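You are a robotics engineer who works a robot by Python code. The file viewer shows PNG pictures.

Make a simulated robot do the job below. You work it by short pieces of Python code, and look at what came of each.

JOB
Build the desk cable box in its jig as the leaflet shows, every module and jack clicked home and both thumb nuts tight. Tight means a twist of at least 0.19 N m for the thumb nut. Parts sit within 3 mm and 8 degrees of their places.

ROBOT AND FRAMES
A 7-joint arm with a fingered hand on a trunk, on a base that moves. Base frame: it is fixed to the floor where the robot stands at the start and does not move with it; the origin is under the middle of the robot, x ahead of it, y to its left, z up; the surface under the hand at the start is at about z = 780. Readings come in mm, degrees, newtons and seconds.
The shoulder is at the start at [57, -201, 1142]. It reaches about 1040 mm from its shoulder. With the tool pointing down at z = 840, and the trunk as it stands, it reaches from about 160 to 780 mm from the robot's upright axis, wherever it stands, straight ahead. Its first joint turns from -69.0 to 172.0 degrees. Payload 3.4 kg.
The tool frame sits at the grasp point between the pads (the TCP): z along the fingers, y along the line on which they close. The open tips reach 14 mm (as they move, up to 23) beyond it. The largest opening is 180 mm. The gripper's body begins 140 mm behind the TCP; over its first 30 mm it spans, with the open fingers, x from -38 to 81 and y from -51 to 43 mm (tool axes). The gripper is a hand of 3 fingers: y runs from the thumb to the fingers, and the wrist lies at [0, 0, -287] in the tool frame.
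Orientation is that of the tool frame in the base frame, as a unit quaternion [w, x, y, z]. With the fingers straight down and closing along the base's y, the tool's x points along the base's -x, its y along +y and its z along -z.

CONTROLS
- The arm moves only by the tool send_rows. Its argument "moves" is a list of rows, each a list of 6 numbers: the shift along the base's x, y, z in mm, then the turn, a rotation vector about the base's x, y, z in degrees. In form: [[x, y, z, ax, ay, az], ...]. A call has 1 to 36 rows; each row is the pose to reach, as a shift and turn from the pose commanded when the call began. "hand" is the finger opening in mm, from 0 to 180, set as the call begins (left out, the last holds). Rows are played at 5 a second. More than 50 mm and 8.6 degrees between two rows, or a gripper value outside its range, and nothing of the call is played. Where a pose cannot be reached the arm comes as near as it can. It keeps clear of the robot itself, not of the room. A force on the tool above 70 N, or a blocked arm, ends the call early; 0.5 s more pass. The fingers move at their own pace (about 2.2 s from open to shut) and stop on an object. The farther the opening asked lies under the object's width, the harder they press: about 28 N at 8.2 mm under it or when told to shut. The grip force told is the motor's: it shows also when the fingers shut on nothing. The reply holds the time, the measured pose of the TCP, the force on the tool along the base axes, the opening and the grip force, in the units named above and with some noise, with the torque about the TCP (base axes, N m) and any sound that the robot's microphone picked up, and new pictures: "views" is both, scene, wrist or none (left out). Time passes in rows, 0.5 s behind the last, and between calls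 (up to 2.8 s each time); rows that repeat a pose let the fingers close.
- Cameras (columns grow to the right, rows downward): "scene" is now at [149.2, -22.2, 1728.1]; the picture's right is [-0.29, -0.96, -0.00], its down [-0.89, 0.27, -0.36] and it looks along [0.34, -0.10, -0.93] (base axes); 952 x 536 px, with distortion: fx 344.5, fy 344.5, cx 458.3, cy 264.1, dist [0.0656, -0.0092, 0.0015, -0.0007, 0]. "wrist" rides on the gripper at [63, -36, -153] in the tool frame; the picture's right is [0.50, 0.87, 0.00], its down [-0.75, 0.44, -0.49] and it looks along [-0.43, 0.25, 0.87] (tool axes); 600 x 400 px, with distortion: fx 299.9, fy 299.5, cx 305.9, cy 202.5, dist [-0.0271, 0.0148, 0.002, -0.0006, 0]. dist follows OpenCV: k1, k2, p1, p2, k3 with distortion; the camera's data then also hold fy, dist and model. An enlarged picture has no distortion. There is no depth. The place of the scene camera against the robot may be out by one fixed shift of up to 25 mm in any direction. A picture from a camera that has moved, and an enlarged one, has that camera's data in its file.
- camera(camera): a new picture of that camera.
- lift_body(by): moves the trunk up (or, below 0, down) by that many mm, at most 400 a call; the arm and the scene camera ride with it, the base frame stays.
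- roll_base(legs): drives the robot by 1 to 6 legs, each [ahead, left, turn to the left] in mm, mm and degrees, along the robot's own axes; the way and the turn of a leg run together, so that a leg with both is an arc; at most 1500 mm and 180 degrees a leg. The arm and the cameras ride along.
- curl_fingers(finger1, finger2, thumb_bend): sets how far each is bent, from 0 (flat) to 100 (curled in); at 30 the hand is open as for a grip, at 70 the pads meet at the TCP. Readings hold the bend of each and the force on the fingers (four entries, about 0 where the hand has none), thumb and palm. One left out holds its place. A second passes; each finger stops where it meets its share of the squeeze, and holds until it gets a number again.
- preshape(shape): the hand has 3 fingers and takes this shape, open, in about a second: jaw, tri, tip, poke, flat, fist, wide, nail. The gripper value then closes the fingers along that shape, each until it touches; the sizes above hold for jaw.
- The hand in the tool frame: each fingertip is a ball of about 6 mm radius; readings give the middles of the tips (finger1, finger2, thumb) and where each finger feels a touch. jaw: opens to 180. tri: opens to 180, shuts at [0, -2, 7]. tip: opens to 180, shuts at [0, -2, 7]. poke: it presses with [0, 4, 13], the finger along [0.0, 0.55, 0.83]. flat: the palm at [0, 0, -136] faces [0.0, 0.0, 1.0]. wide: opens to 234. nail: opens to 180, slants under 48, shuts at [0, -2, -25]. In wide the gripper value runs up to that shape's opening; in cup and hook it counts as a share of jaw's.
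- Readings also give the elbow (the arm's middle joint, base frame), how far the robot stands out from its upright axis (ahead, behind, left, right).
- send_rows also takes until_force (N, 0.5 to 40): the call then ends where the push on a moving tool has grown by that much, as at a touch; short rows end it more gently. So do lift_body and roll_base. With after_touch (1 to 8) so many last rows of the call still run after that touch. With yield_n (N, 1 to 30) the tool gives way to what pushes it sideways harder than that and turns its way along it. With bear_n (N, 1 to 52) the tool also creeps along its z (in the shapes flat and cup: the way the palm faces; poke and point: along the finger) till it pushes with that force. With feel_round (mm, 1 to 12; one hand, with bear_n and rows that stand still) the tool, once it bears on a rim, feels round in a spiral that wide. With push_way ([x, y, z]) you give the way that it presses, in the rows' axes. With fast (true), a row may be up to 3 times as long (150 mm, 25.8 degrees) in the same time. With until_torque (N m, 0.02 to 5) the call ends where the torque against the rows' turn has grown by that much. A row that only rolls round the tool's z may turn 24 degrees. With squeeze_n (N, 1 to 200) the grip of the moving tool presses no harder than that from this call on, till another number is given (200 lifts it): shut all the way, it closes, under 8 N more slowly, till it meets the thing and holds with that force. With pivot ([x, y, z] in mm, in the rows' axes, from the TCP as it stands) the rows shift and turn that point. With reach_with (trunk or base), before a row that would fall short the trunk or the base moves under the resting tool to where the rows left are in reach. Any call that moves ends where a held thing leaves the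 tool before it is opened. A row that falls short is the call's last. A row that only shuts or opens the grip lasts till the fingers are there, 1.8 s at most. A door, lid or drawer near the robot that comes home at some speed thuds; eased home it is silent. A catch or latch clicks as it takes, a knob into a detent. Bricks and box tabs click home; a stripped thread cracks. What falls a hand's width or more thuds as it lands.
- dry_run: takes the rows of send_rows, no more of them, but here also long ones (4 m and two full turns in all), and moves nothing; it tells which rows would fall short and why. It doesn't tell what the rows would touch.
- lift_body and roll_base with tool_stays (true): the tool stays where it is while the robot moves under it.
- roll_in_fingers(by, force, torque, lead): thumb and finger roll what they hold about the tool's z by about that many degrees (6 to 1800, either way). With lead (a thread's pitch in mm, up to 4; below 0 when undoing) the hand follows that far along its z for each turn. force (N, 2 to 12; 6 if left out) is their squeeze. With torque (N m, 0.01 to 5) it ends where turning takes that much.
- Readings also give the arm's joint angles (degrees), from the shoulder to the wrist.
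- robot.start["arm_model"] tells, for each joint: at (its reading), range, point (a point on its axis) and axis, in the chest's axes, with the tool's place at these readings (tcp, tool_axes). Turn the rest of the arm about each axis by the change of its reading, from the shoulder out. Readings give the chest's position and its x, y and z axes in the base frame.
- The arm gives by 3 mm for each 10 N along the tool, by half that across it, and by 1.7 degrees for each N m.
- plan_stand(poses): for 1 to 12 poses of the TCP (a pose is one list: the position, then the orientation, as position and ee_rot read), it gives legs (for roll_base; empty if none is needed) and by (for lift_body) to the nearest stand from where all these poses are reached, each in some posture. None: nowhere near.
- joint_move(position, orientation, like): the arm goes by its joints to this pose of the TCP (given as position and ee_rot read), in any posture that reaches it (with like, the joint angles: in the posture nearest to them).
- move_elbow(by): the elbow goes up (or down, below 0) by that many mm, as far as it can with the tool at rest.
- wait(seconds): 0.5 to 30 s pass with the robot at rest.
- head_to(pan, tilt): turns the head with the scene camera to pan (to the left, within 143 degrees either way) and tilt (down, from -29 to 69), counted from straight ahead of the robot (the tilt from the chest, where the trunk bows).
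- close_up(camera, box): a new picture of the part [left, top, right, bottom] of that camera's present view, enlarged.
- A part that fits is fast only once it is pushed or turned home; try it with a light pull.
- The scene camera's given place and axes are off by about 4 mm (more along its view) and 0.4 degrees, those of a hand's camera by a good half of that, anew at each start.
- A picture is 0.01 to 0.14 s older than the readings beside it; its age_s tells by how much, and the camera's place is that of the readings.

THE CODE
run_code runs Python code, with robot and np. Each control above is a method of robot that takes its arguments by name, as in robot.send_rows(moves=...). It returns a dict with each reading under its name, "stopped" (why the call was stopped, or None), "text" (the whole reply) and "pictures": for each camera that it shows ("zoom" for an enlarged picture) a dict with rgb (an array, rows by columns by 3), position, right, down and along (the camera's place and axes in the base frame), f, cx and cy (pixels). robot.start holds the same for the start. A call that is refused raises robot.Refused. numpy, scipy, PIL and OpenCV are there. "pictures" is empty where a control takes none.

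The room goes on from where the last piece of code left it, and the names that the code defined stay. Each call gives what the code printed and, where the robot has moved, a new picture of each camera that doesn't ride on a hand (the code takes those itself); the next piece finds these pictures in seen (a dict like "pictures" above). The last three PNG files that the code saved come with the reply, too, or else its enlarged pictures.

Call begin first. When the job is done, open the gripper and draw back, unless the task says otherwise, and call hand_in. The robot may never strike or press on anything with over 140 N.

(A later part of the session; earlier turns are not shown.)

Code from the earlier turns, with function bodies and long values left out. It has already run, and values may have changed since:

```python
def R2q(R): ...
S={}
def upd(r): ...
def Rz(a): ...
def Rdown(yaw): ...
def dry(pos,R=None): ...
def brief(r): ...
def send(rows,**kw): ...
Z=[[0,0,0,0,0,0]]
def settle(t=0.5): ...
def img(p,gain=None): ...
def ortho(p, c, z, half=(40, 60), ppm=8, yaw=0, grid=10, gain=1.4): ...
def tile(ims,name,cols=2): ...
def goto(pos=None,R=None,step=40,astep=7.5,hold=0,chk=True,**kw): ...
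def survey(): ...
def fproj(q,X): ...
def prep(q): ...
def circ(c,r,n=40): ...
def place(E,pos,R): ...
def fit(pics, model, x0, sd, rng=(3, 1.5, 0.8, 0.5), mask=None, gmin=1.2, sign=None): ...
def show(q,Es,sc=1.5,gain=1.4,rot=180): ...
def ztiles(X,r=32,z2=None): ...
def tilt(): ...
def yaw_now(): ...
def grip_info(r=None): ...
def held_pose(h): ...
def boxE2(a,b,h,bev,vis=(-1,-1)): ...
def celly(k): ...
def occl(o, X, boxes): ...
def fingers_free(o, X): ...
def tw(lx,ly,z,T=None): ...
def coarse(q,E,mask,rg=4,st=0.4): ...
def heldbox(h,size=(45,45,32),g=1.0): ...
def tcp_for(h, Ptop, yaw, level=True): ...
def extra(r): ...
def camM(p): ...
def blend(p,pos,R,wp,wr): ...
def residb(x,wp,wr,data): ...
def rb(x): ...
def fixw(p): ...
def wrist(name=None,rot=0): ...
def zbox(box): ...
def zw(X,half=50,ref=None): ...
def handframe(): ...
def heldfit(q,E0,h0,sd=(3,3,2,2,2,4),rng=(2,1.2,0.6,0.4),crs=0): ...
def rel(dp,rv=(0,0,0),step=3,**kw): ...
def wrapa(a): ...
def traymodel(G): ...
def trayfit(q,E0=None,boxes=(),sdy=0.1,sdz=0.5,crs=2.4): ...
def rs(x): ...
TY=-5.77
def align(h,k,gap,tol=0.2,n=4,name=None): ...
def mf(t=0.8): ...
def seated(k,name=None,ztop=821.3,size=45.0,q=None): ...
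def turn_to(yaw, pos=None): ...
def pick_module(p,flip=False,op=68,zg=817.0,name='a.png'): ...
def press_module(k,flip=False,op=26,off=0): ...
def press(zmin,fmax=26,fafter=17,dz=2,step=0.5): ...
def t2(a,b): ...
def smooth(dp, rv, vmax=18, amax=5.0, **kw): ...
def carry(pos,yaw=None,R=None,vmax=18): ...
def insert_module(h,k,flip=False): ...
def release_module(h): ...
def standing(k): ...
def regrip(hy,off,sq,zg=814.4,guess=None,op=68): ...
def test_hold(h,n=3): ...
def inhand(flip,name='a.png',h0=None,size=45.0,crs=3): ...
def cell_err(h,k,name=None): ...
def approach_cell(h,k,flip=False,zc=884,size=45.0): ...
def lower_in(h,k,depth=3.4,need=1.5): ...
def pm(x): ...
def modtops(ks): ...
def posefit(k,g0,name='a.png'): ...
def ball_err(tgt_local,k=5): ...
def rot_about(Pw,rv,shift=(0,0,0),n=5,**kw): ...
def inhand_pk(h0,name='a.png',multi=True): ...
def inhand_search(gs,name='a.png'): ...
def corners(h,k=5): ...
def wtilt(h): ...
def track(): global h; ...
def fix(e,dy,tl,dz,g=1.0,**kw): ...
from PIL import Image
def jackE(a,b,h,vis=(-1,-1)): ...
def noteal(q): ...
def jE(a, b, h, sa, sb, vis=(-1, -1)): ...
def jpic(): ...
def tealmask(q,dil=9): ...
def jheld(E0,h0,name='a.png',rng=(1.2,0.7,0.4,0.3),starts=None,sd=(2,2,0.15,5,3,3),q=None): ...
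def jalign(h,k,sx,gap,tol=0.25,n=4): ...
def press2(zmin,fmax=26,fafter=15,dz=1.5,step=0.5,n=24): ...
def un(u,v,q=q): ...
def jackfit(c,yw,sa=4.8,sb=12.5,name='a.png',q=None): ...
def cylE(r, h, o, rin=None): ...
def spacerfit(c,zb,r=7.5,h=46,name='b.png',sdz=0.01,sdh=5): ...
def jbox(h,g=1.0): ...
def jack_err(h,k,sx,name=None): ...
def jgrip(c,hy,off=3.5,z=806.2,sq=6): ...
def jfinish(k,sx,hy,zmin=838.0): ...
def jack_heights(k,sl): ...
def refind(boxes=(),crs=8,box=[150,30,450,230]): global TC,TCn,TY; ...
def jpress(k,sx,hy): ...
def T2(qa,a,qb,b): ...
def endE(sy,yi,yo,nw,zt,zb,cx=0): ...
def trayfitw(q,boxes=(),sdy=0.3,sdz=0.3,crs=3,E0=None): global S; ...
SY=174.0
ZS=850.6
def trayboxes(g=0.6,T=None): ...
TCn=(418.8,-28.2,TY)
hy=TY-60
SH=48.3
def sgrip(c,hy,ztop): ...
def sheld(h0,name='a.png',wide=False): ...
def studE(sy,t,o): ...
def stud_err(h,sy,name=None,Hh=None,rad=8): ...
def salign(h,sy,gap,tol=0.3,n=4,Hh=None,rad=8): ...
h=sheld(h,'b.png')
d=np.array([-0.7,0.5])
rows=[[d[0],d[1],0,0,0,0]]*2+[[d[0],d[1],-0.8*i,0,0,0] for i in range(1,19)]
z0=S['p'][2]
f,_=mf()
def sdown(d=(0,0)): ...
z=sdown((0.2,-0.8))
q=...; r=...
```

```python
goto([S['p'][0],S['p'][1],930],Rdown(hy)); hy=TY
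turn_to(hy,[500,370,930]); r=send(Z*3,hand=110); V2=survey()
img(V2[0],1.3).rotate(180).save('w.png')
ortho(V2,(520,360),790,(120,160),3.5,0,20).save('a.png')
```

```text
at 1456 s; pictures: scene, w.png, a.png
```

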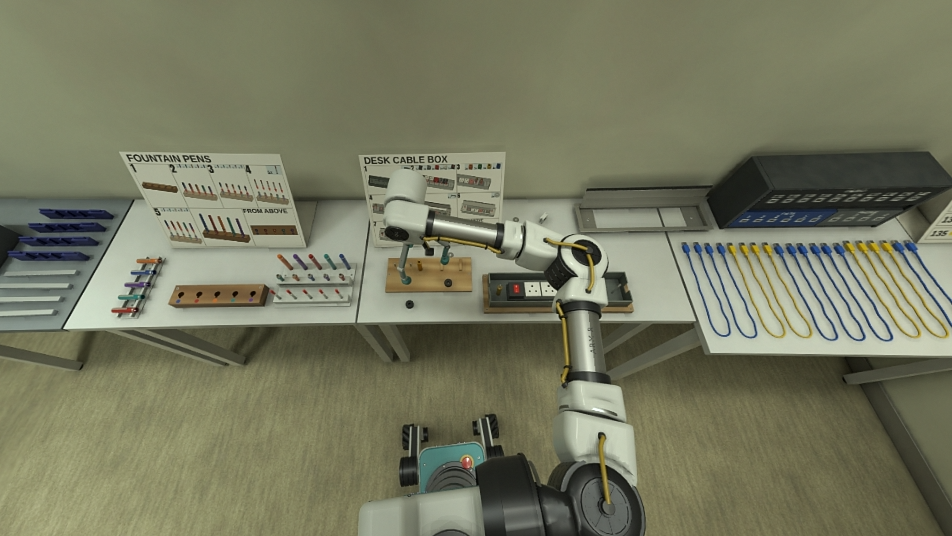

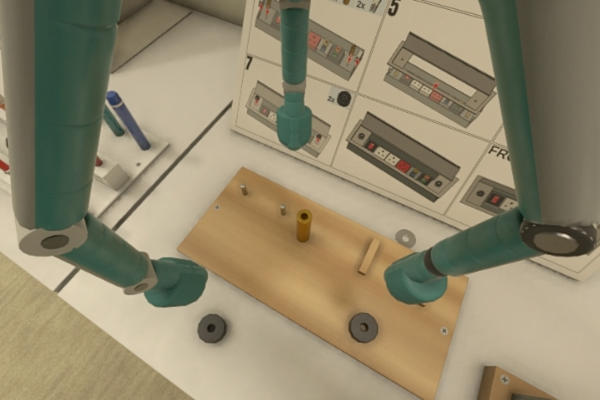

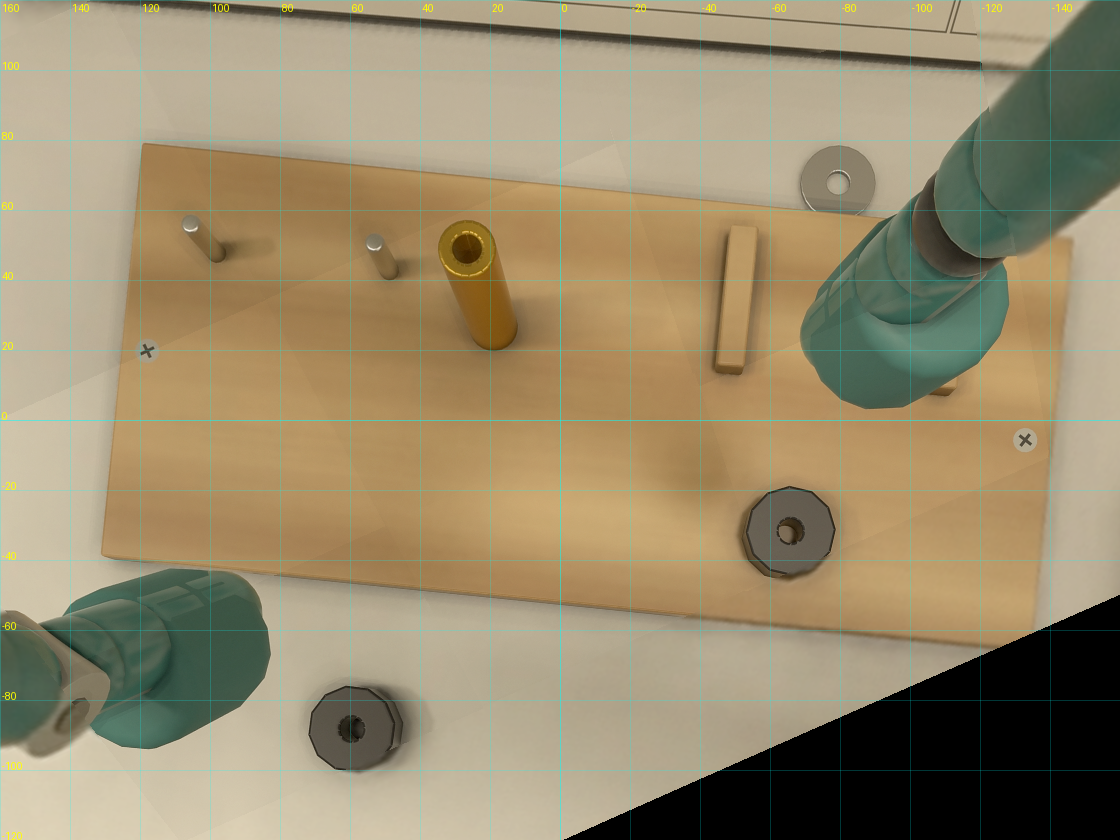

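```python
r=goto([546.3,378.7,930],Rdown(hy),hand=40); goto([546.3,378.7,875],Rdown(hy),step=20,until_force=3); settle(0.8)
def spacerfit2(c,zb,name='b.png'):
    qs=[tealmask(ztiles([c[0],c[1],zb],14,zb+SH))]+[V2[i] for i in range(1,10)]
    out=None
    for z0 in (-3,-1.5,0,1.5):
        def m(x): return np.concatenate([place(cylE(6.9,SH,qs[0]['position']-[x[0],x[1],x[2]+SH],3.53),[x[0],x[1],x[2]+SH],Rz(0))])
        x0=np.array([c[0],c[1],zb+z0]); x0[:2]+=coarse(qs[0],m(x0),lambda q,X:np.ones(len(X),bool),3,0.3)
        x,inf=fit(qs,m,x0,[3,3,5],(1.2,0.7,0.4)); print(x,inf)
        if out is None or inf['inl']>out[1]['inl']: out=(x,inf)
    show(qs[0],[m(out[0])],2).save(name); return out[0]
XS2=spacerfit2([546.3,378.7],789.2); print(XS2)
```

```text
[547.97 379.27 787.48] {'n': 191, 'inl': 142, 'med': 0.172}
[547.82 379.26 787.89] {'n': 203, 'inl': 153, 'med': 0.162}
[547.63 379.27 788.32] {'n': 202, 'inl': 152, 'med': 0.126}
[547.94 379.15 787.67] {'n': 187, 'inl': 133, 'med': 0.17}
[547.82 379.26 787.89]
at 1460 s; pictures: scene, b.png
```

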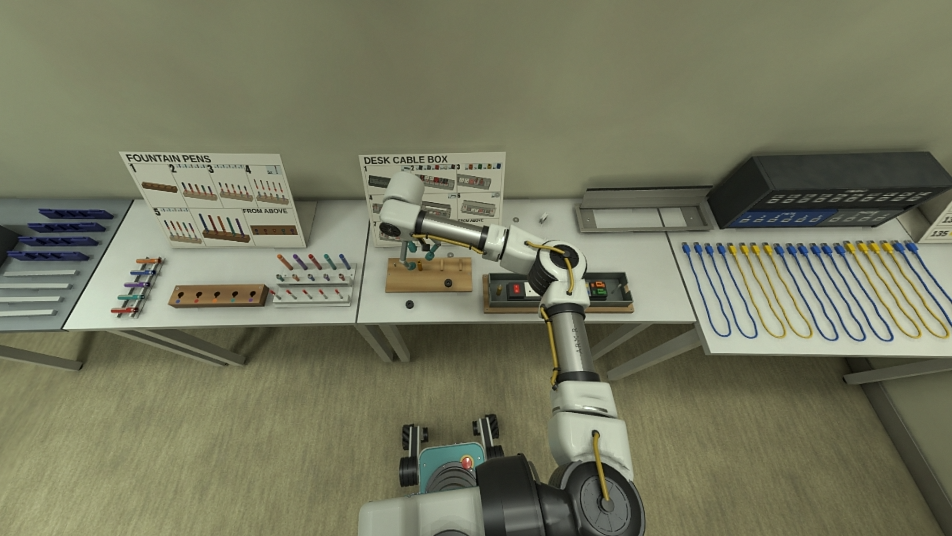

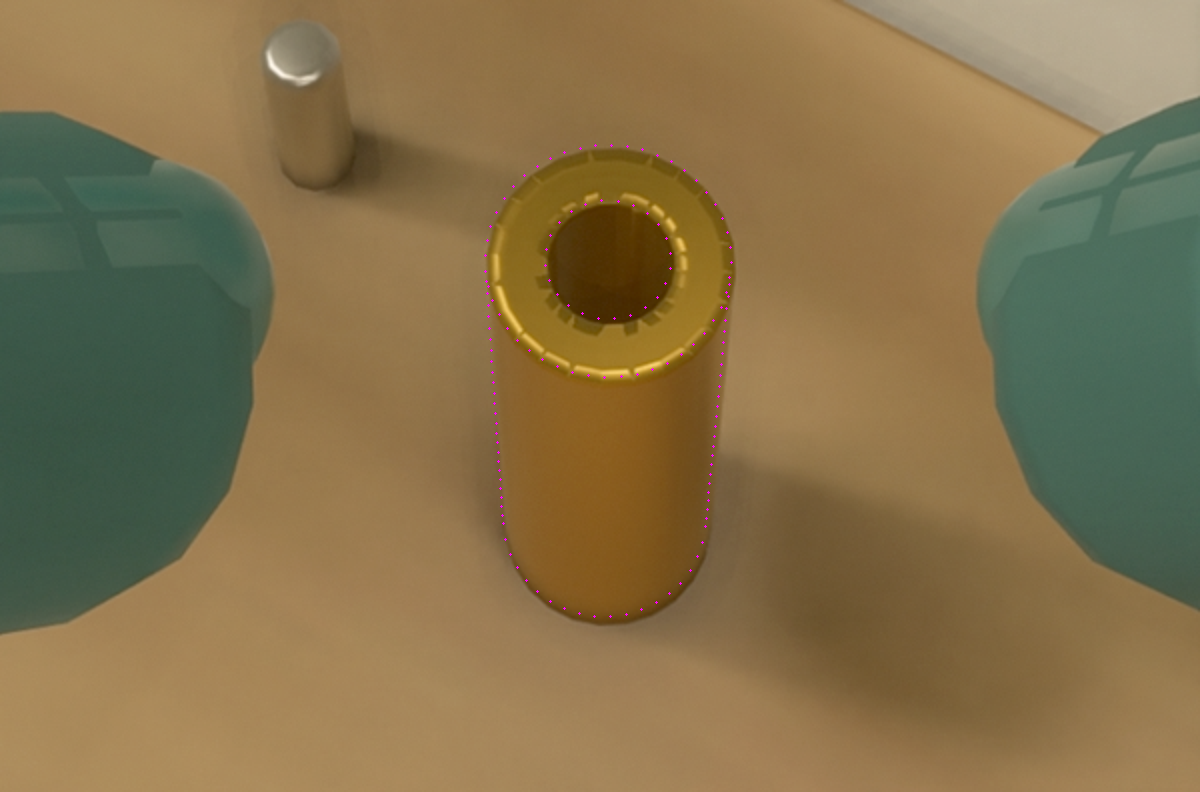

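```python
def sgrip(c,hy,ztop):
    r=send(Z*2,hand=30)
    jgrip(c,hy,off=0,z=ztop-2.0,sq=8)
    return ztop-S['p'][2]
hz=sgrip([547.3,379.0],hy,837.0)
smooth([0,0,25],[0,0,0],6); print(grip_info())
h=sheld([0,0,hz,0,0,0],'a.png',wide=True)
carry([S['p'][0],S['p'][1],920],vmax=12)
P,R=tcp_for(h,tw(0,-SY,ZS+SH+14,TCn),hy); carry([P[0],P[1],918],hy,R); print(grip_info())
h=sheld(h,'b.png',wide=True)
```

```text
t=1474.2 pos=[548.8 379.9 834. ] F=[-0.3, 0.0, -0.6] T=[0.03, 0.01, 0.01] w=29.1 g=0.1 stop=None
w=8.6 g=8.0 ff=[8.7, 6.9, 0.0, 0.1] tips=[[11.0, 5.5, 7.2], [-8.3, 6.5, 6.9], [-0.5, -6.7, 7.3]] touch=[[7.9, 5.6, 7.3], [-4.3, 5.3, 7.2], [0.7, -2.5, 6.3]] F=[0.27, 0.03, 0.13]
w=9.1 g=7.8 ff=[8.7, 7.0, 0.0, 0.1] tips=[[11.2, 7.0, 6.9], [-8.3, 6.5, 6.9], [-0.5, -6.7, 7.3]] touch=[[7.5, 5.7, 6.9], [-5.0, 4.9, 6.4], [1.3, -3.0, 7.5]] F=[0.5, -0.6, 0.4]
held [-2.64  2.97  2.   -1.6  -4.11  0.  ] {'n': 55, 'inl': 50, 'med': 0.072}
w=9.1 g=7.4 ff=[8.7, 6.8, 0.0, 0.0] tips=[[10.1, 7.1, 7.1], [-9.2, 5.9, 7.0], [-0.2, -7.8, 7.5]] touch=[[6.6, 5.6, 6.9], [-6.3, 5.4, 6.1], [1.7, -4.3, 7.1]] F=[-0.1, 0.6, -1.0]
held [ 0.82  4.55  2.   -2.23  0.51  0.  ] {'n': 92, 'inl': 90, 'med': 0.095}
at 1495 s; pictures: scene, a.png, b.png
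```

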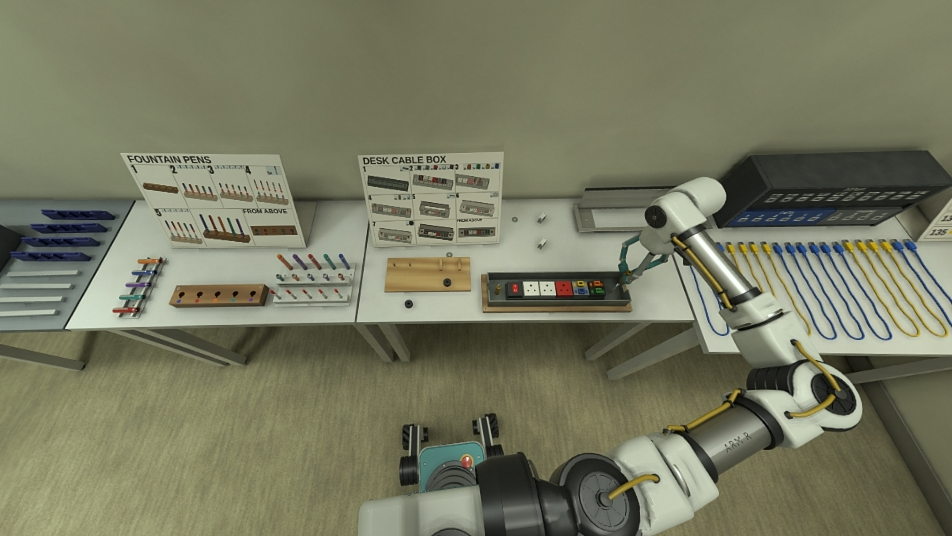

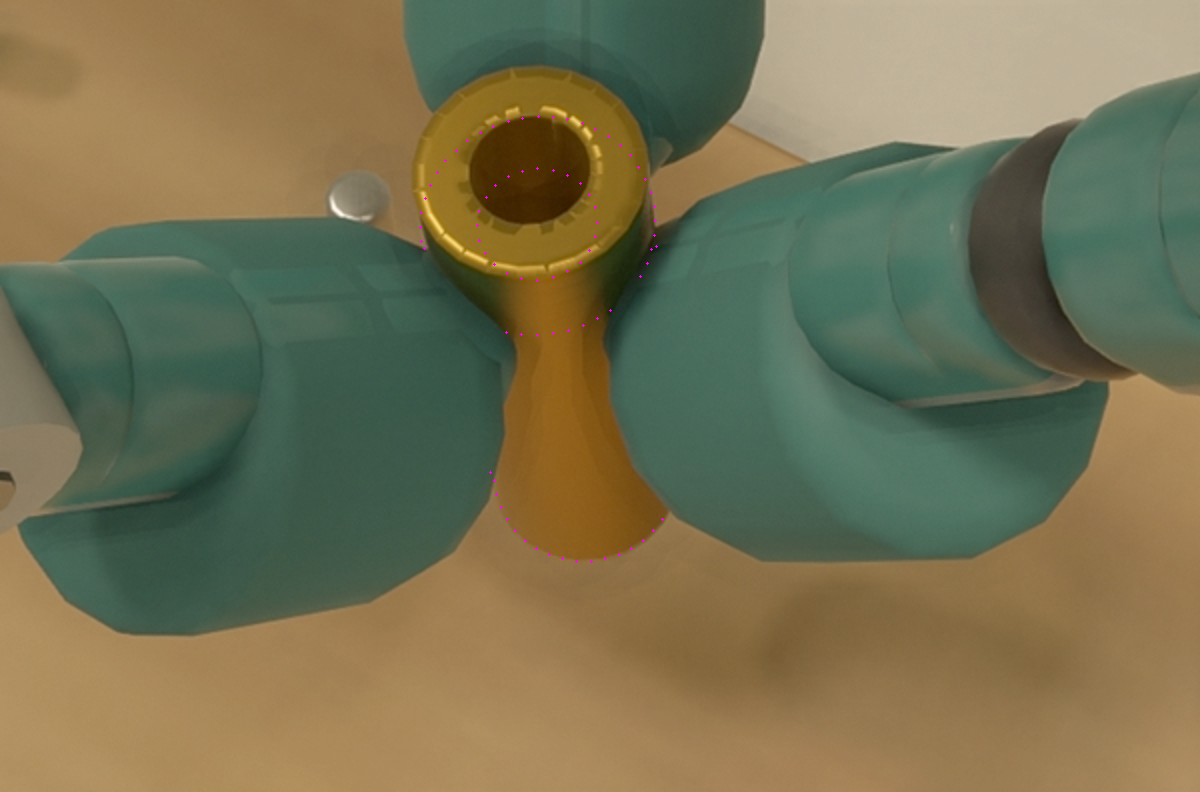

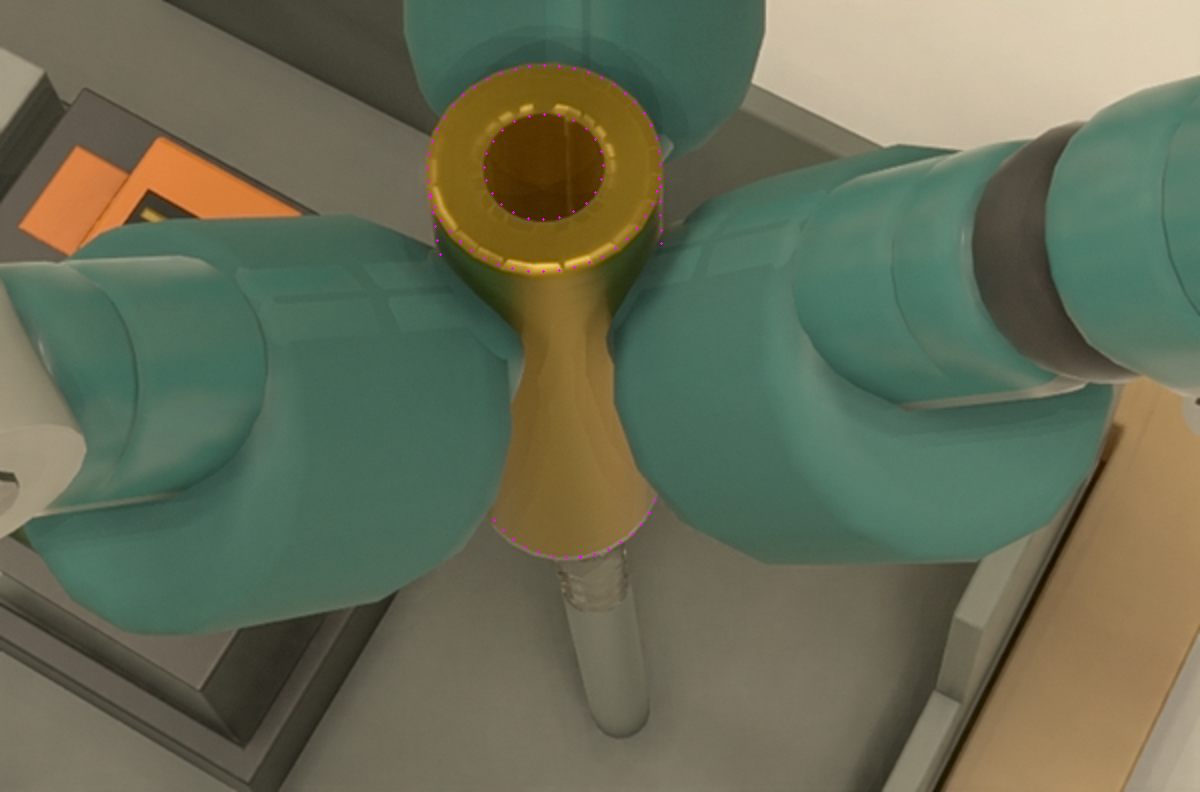

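```python
h[2]=2.6
salign(h,-1,8,tol=0.6,n=2); h=sheld(h,None,wide=True); salign(h,-1,3,tol=0.4,n=2); h=sheld(h,'b.png',wide=True); e,tl,z=stud_err(h,-1,'a.png'); print(grip_info())
```

```text
err [0.92 0.33] tilt [ 0.29 -4.67] gap 22.8 tray [419.17 -27.85  -5.78  -0.98] 135 167
err [-0.21 -0.84] tilt [ 0.27 -0.01] gap 7.3 tray [418.74 -28.2   -5.73  -0.25] 193 299
held [ 2.62  3.97  2.6  -0.5   2.63  0.  ] {'n': 96, 'inl': 95, 'med': 0.089}
err [-0.37 -0.61] tilt [-1.66 -1.94] gap 7.7 tray [418.45 -27.96  -5.7   -0.53] 178 281
err [ 0.25 -0.95] tilt [-0.13 -0.19] gap 2.8 tray [418.72 -28.7   -5.81   0.21] 152 263
held [ 2.2   4.17  2.6  -1.23  1.48  0.  ] {'n': 87, 'inl': 86, 'med': 0.079}
err [-0.25  1.45] tilt [0.65 0.81] gap 3.0 tray [418.74 -28.62  -5.77  -1.4 ] 166 283
w=8.4 g=8.5 ff=[6.4, 8.7, 0.0, 0.0] tips=[[8.7, 7.0, 6.3], [-11.1, 7.2, 6.8], [-0.2, -7.8, 7.5]] touch=[[5.1, 5.4, 6.9], [-7.0, 5.1, 7.0], [-0.8, -4.3, 7.6]] F=[0.18, 0.14, -0.64]
at 1504 s; pictures: scene, b.png, a.png
```

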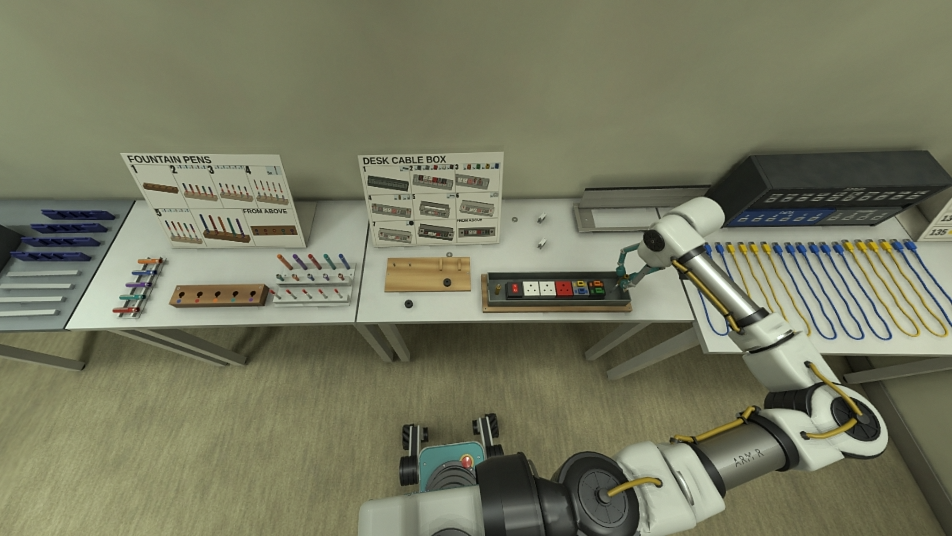

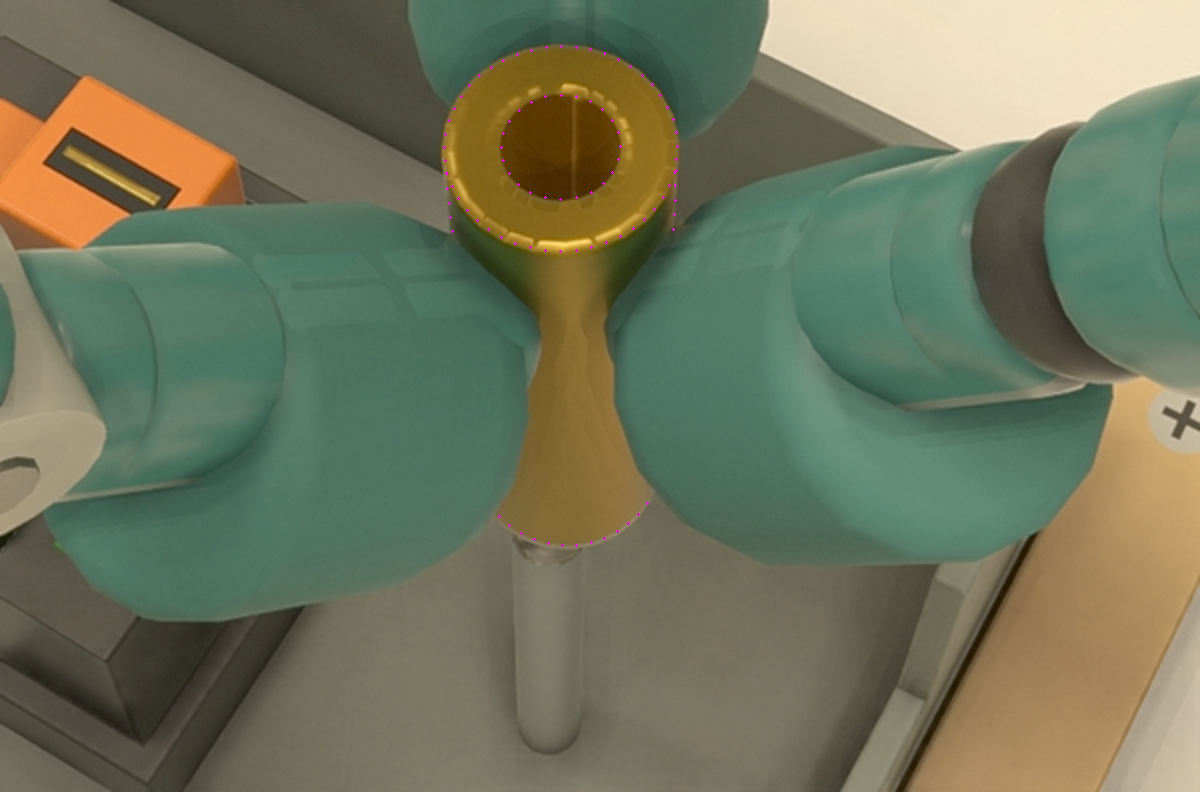

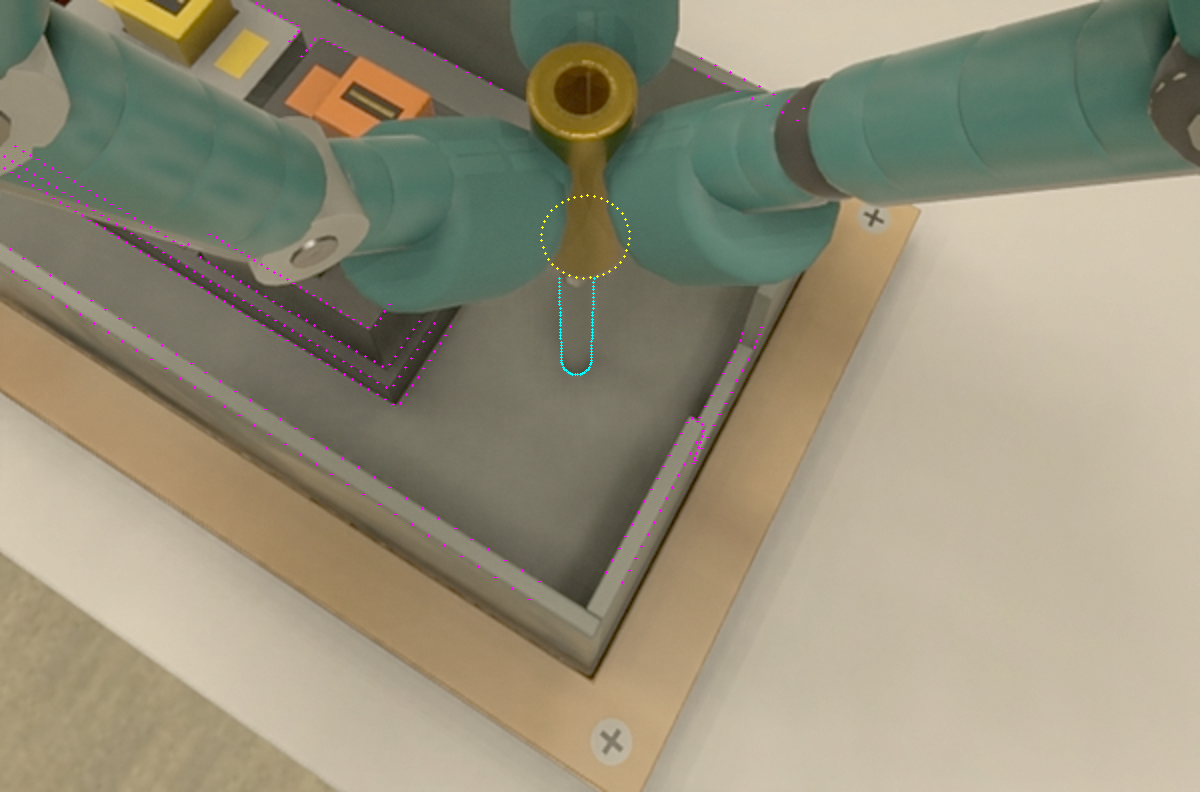

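```python
for i in range(3):
    if np.linalg.norm(e)<0.5: break
    rel([e[0]*0.85,e[1]*0.85,0]); h=sheld(h,None,wide=False); e,tl,z=stud_err(h,-1)
d=e*0.6
rows=[[d[0],d[1],0,0,0,0]]*2+[[d[0],d[1],-0.8*i,0,0,0] for i in range(1,19)]
z0=S['p'][2]; r=send(rows,until_force=2.0); extra(r); print(z0,brief(r))
f,_=mf(); print(f,grip_info())
h=sheld(h,'b.png',wide=True); c,R=held_pose(h); print(tw(0,-SY,0,TCn)[:2]-c[:2])
```

```text
held [ 2.19  4.2   2.6  -1.39  1.54  0.  ] {'n': 89, 'inl': 86, 'med': 0.094}
err [-0.55 -0.33] tilt [0.82 0.71] gap 3.3 tray [418.33 -29.27  -5.74  -0.31] 166 263
held [ 2.21  4.19  2.6  -1.22  1.51  0.  ] {'n': 92, 'inl': 91, 'med': 0.078}
err [0.32 0.41] tilt [0.72 0.81] gap 2.3 tray [420.22 -28.27  -5.83  -0.25] 171 272
held [ 2.22  4.18  2.6  -1.11  1.54  0.  ] {'n': 89, 'inl': 88, 'med': 0.065}
err [0.31 0.3 ] tilt [0.61 0.79] gap 2.4 tray [420.22 -28.28  -5.83  -0.27] 177 269
898.4 t=1513.5 pos=[ 399.2 -203.8  884.8] F=[0.0, 0.9, -1.1] T=[-0.02, 0.01, 0.0] w=8.4 g=8.1 stop=None
[-0.11 -0.01 -0.42] w=8.4 g=8.3 ff=[6.4, 8.7, 0.1, 0.0] tips=[[8.7, 7.0, 6.3], [-11.1, 7.2, 6.8], [-0.2, -7.8, 7.5]] touch=[[5.7, 5.5, 6.2], [-7.1, 5.2, 6.6], [-1.3, -4.0, 7.1]] F=[-0.11, -0.01, -0.42]
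held [ 2.21  4.16  2.6  -1.39  1.49  0.  ] {'n': 88, 'inl': 88, 'med': 0.071}
[-0.14 -1.  ]
at 1515 s; pictures: scene, b.png
```

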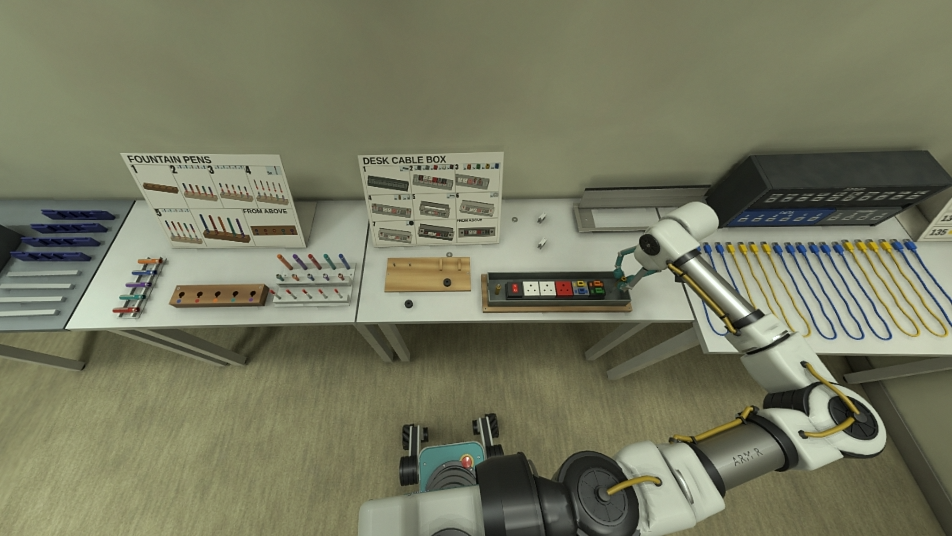

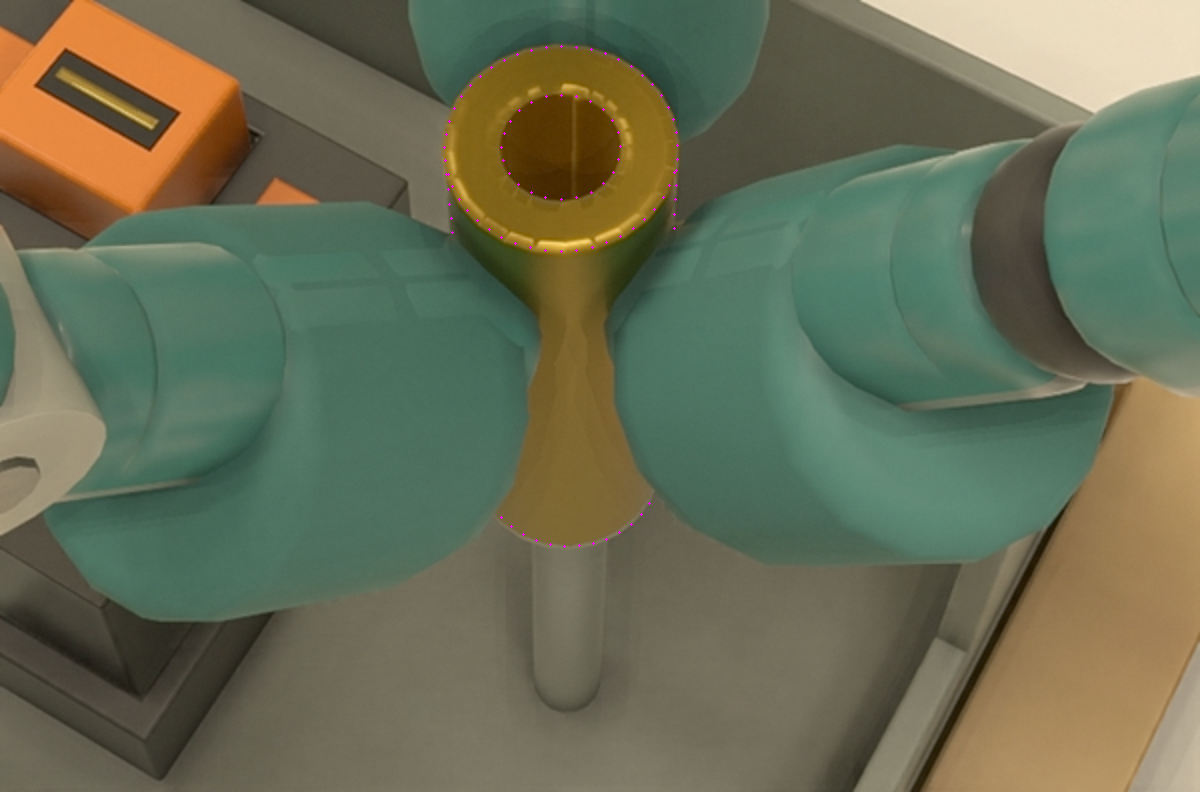

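```python
z=sdown((0.3,-0.5))
if z<839:
    r=send(Z*5,hand=20,squeeze_n=200); extra(r); print(grip_info())
    r=rel([0,0,45],step=5,until_force=4); r=send(Z*4,hand=70); settle(0.6)
    q=zbox([170,50,440,230]); img(q,1.6).rotate(180).resize((1200,800),Image.BICUBIC).save('a.png')
for P_,yw in (([592,-33,806],45),([688,-54,806],45),([688,-54,806],-45),([708,38,760],0),([590,272,760],0)):
    print(P_,robot.plan_stand(poses=[P_+list(R2q(Rdown(yw)))])['text'].replace('\n',' '))
```

```text
t=1521.7 pos=[ 400.  -203.9  834.3] F=[0.9, 0.1, -0.2] T=[-0.01, 0.0, 0.01] w=8.6 g=8.2 stop=None
[ 0.27 -0.08  1.01] w=9.1 g=7.9 ff=[6.7, 9.2, 0.0, 0.1] tips=[[8.7, 7.0, 6.3], [-9.6, 6.7, 7.5], [0.0, -7.1, 7.5]] touch=[[5.3, 4.5, 6.9], [-7.0, 4.7, 6.9], [-0.7, -2.7, 7.4]] F=[0.27, -0.08, 1.01]
w=21.3 g=0.1 ff=[0.0, 0.0, 0.0, 0.0] tips=[[13.8, 8.7, 7.0], [-14.3, 7.8, 6.9], [0.4, -15.7, 7.3]] touch=None F=[0.31, -0.14, 0.33]
[592, -33, 806] legs: [[75.0, 0.0, 0.0]] by: 0.0
[688, -54, 806] legs: [[150.0, 0.0, 0.0]] by: -100.0
[688, -54, 806] legs: [[150.0, 0.0, 0.0]] by: -100.0
[708, 38, 760] legs: [[150.0, 0.0, 0.0]] by: -100.0
[590, 272, 760] legs: [[75.0, 0.0, 0.0]] by: 0.0
at 1529 s; pictures: scene, a.png
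```

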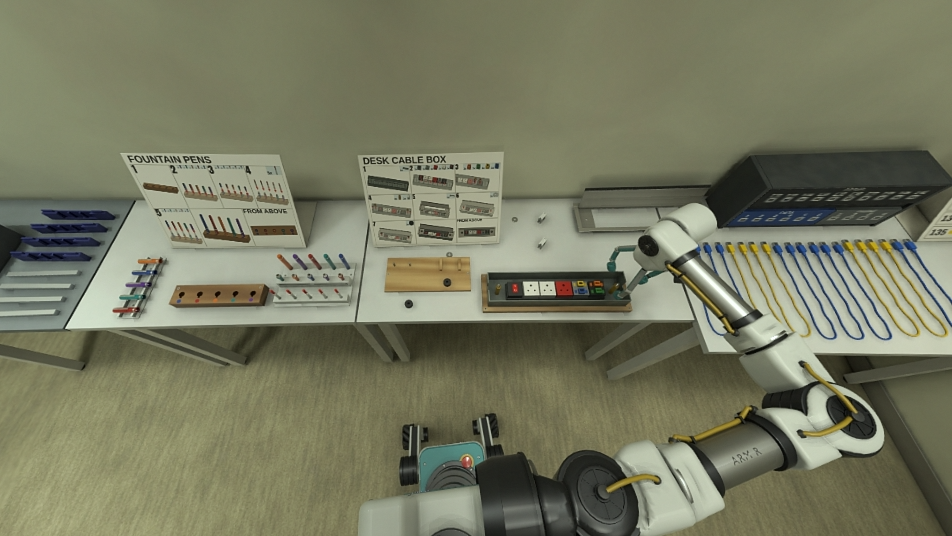

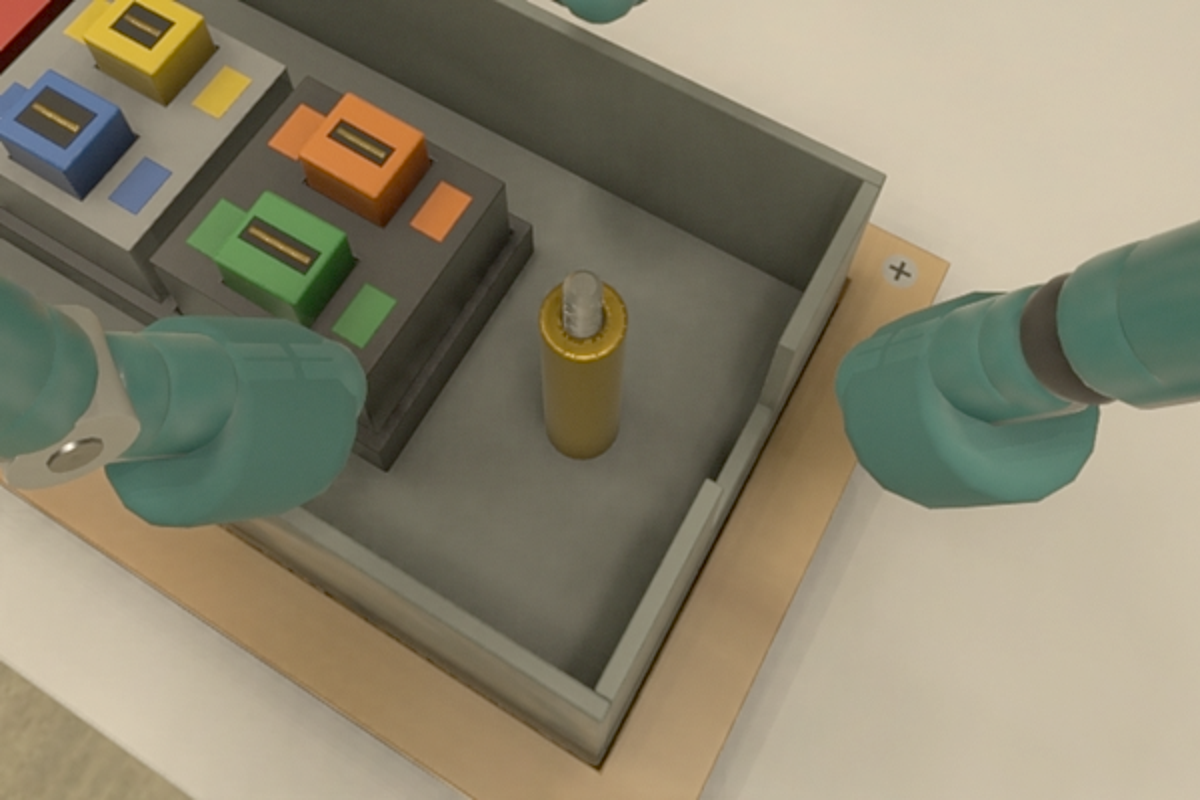

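```python
goto([S['p'][0],S['p'][1],950],Rdown(TY)); goto([450,170,950],Rdown(TY))
r=upd(robot.roll_base(legs=[[40,-240,0]])); print([l for l in r['text'].split('\n') if l.startswith(('robot x','stopped','position'))],r['stopped']); settle()
for P_,yw in (([592,-33,806],45),([688,-54,806],45),([688,-54,806],-45),([708,38,760],0),([590,272,760],0),([420,425,790],0),([660,-380,800],0)):
    print(P_,dry(P_,Rdown(yw))[:100])
goto([620,-40,900],Rdown(0),hand=110); S['yaw']=0; V3=survey()
img(V3[0],1.3).rotate(180).save('w.png')
ortho(V3,(650,-20),806,(90,100),5,0,20).save('a.png')
```

```text
['position: [488.4, -64.2, 952.6]', 'robot x, y, heading: [-64.0, 101.6, -0.2]'] None
[592, -33, 806] every row is in reach
[688, -54, 806] every row is in reach
[688, -54, 806] every row is in reach
[708, 38, 760] every row is in reach
[590, 272, 760] every row is in reach
[420, 425, 790] every row is in reach
[660, -380, 800] every row is in reach
at 1539 s; pictures: scene, w.png, a.png
```

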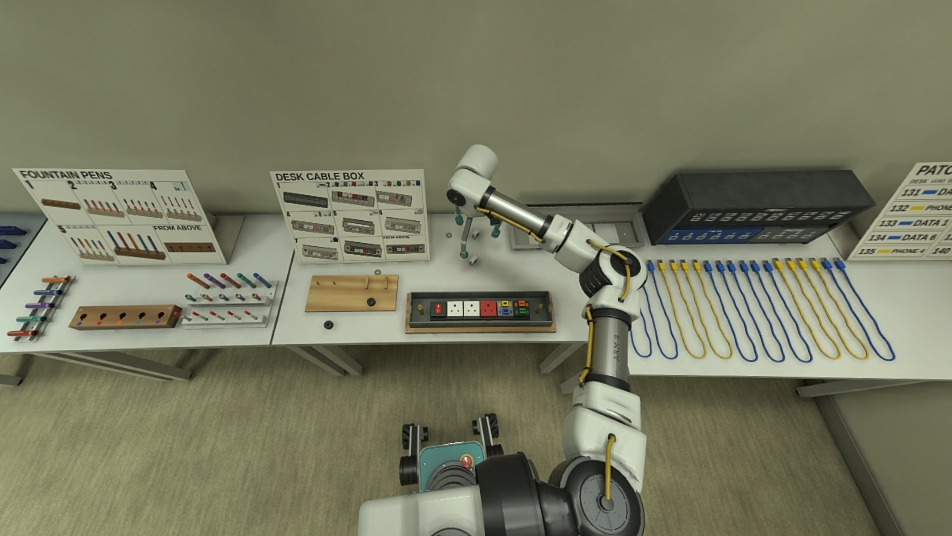

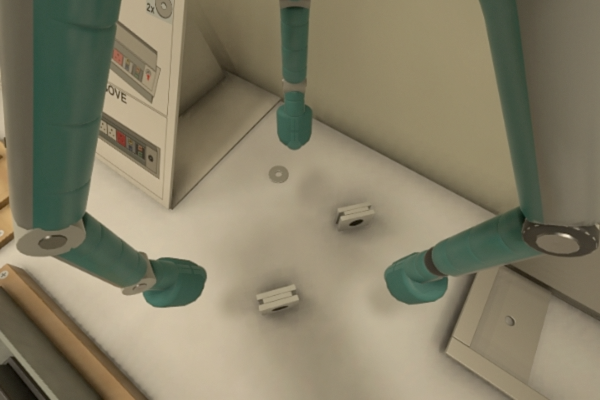

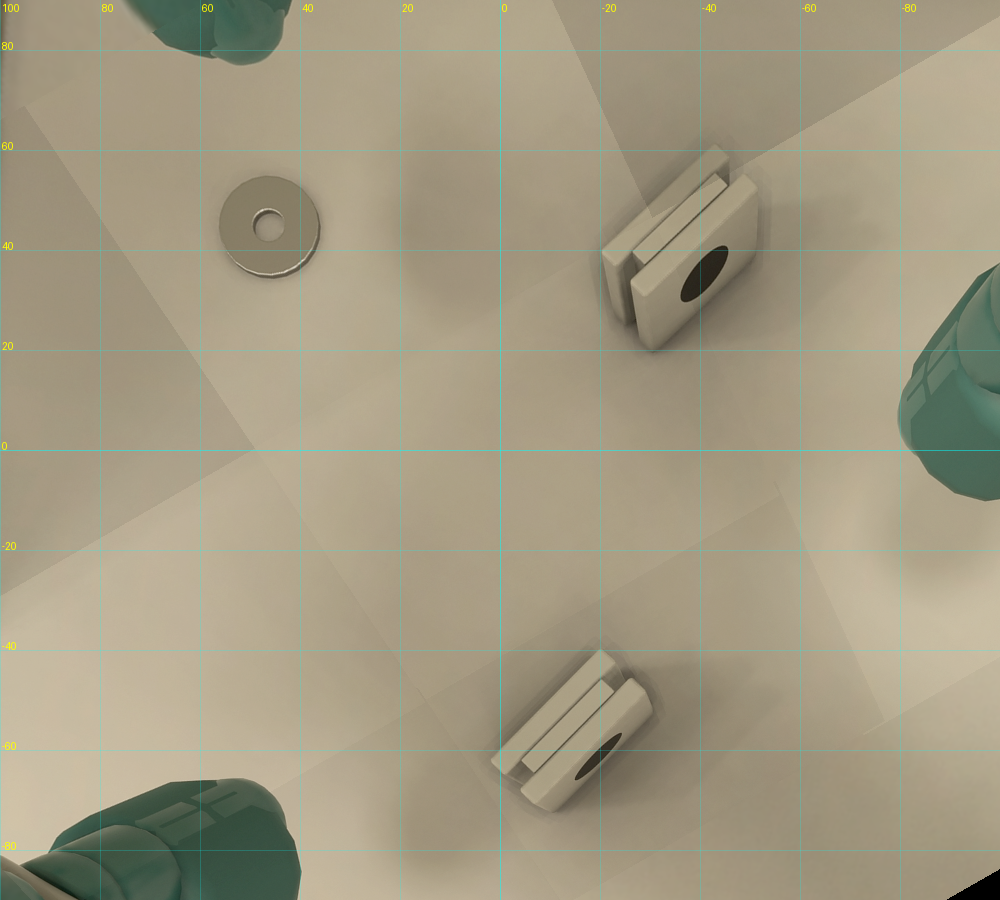

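```python
g1=np.array([594.0,-34.0]); GV=[]
for yw in (0,-45,-130):
    turn_to(yw,[g1[0],g1[1],850]); settle(0.8); GV.append(ztiles([g1[0],g1[1],795],20))
tile([img(q,1.2).rotate(180).resize((900,594),Image.BICUBIC) for q in GV],'a.png',2)
```

```text
at 1547 s; pictures: scene, a.png
```

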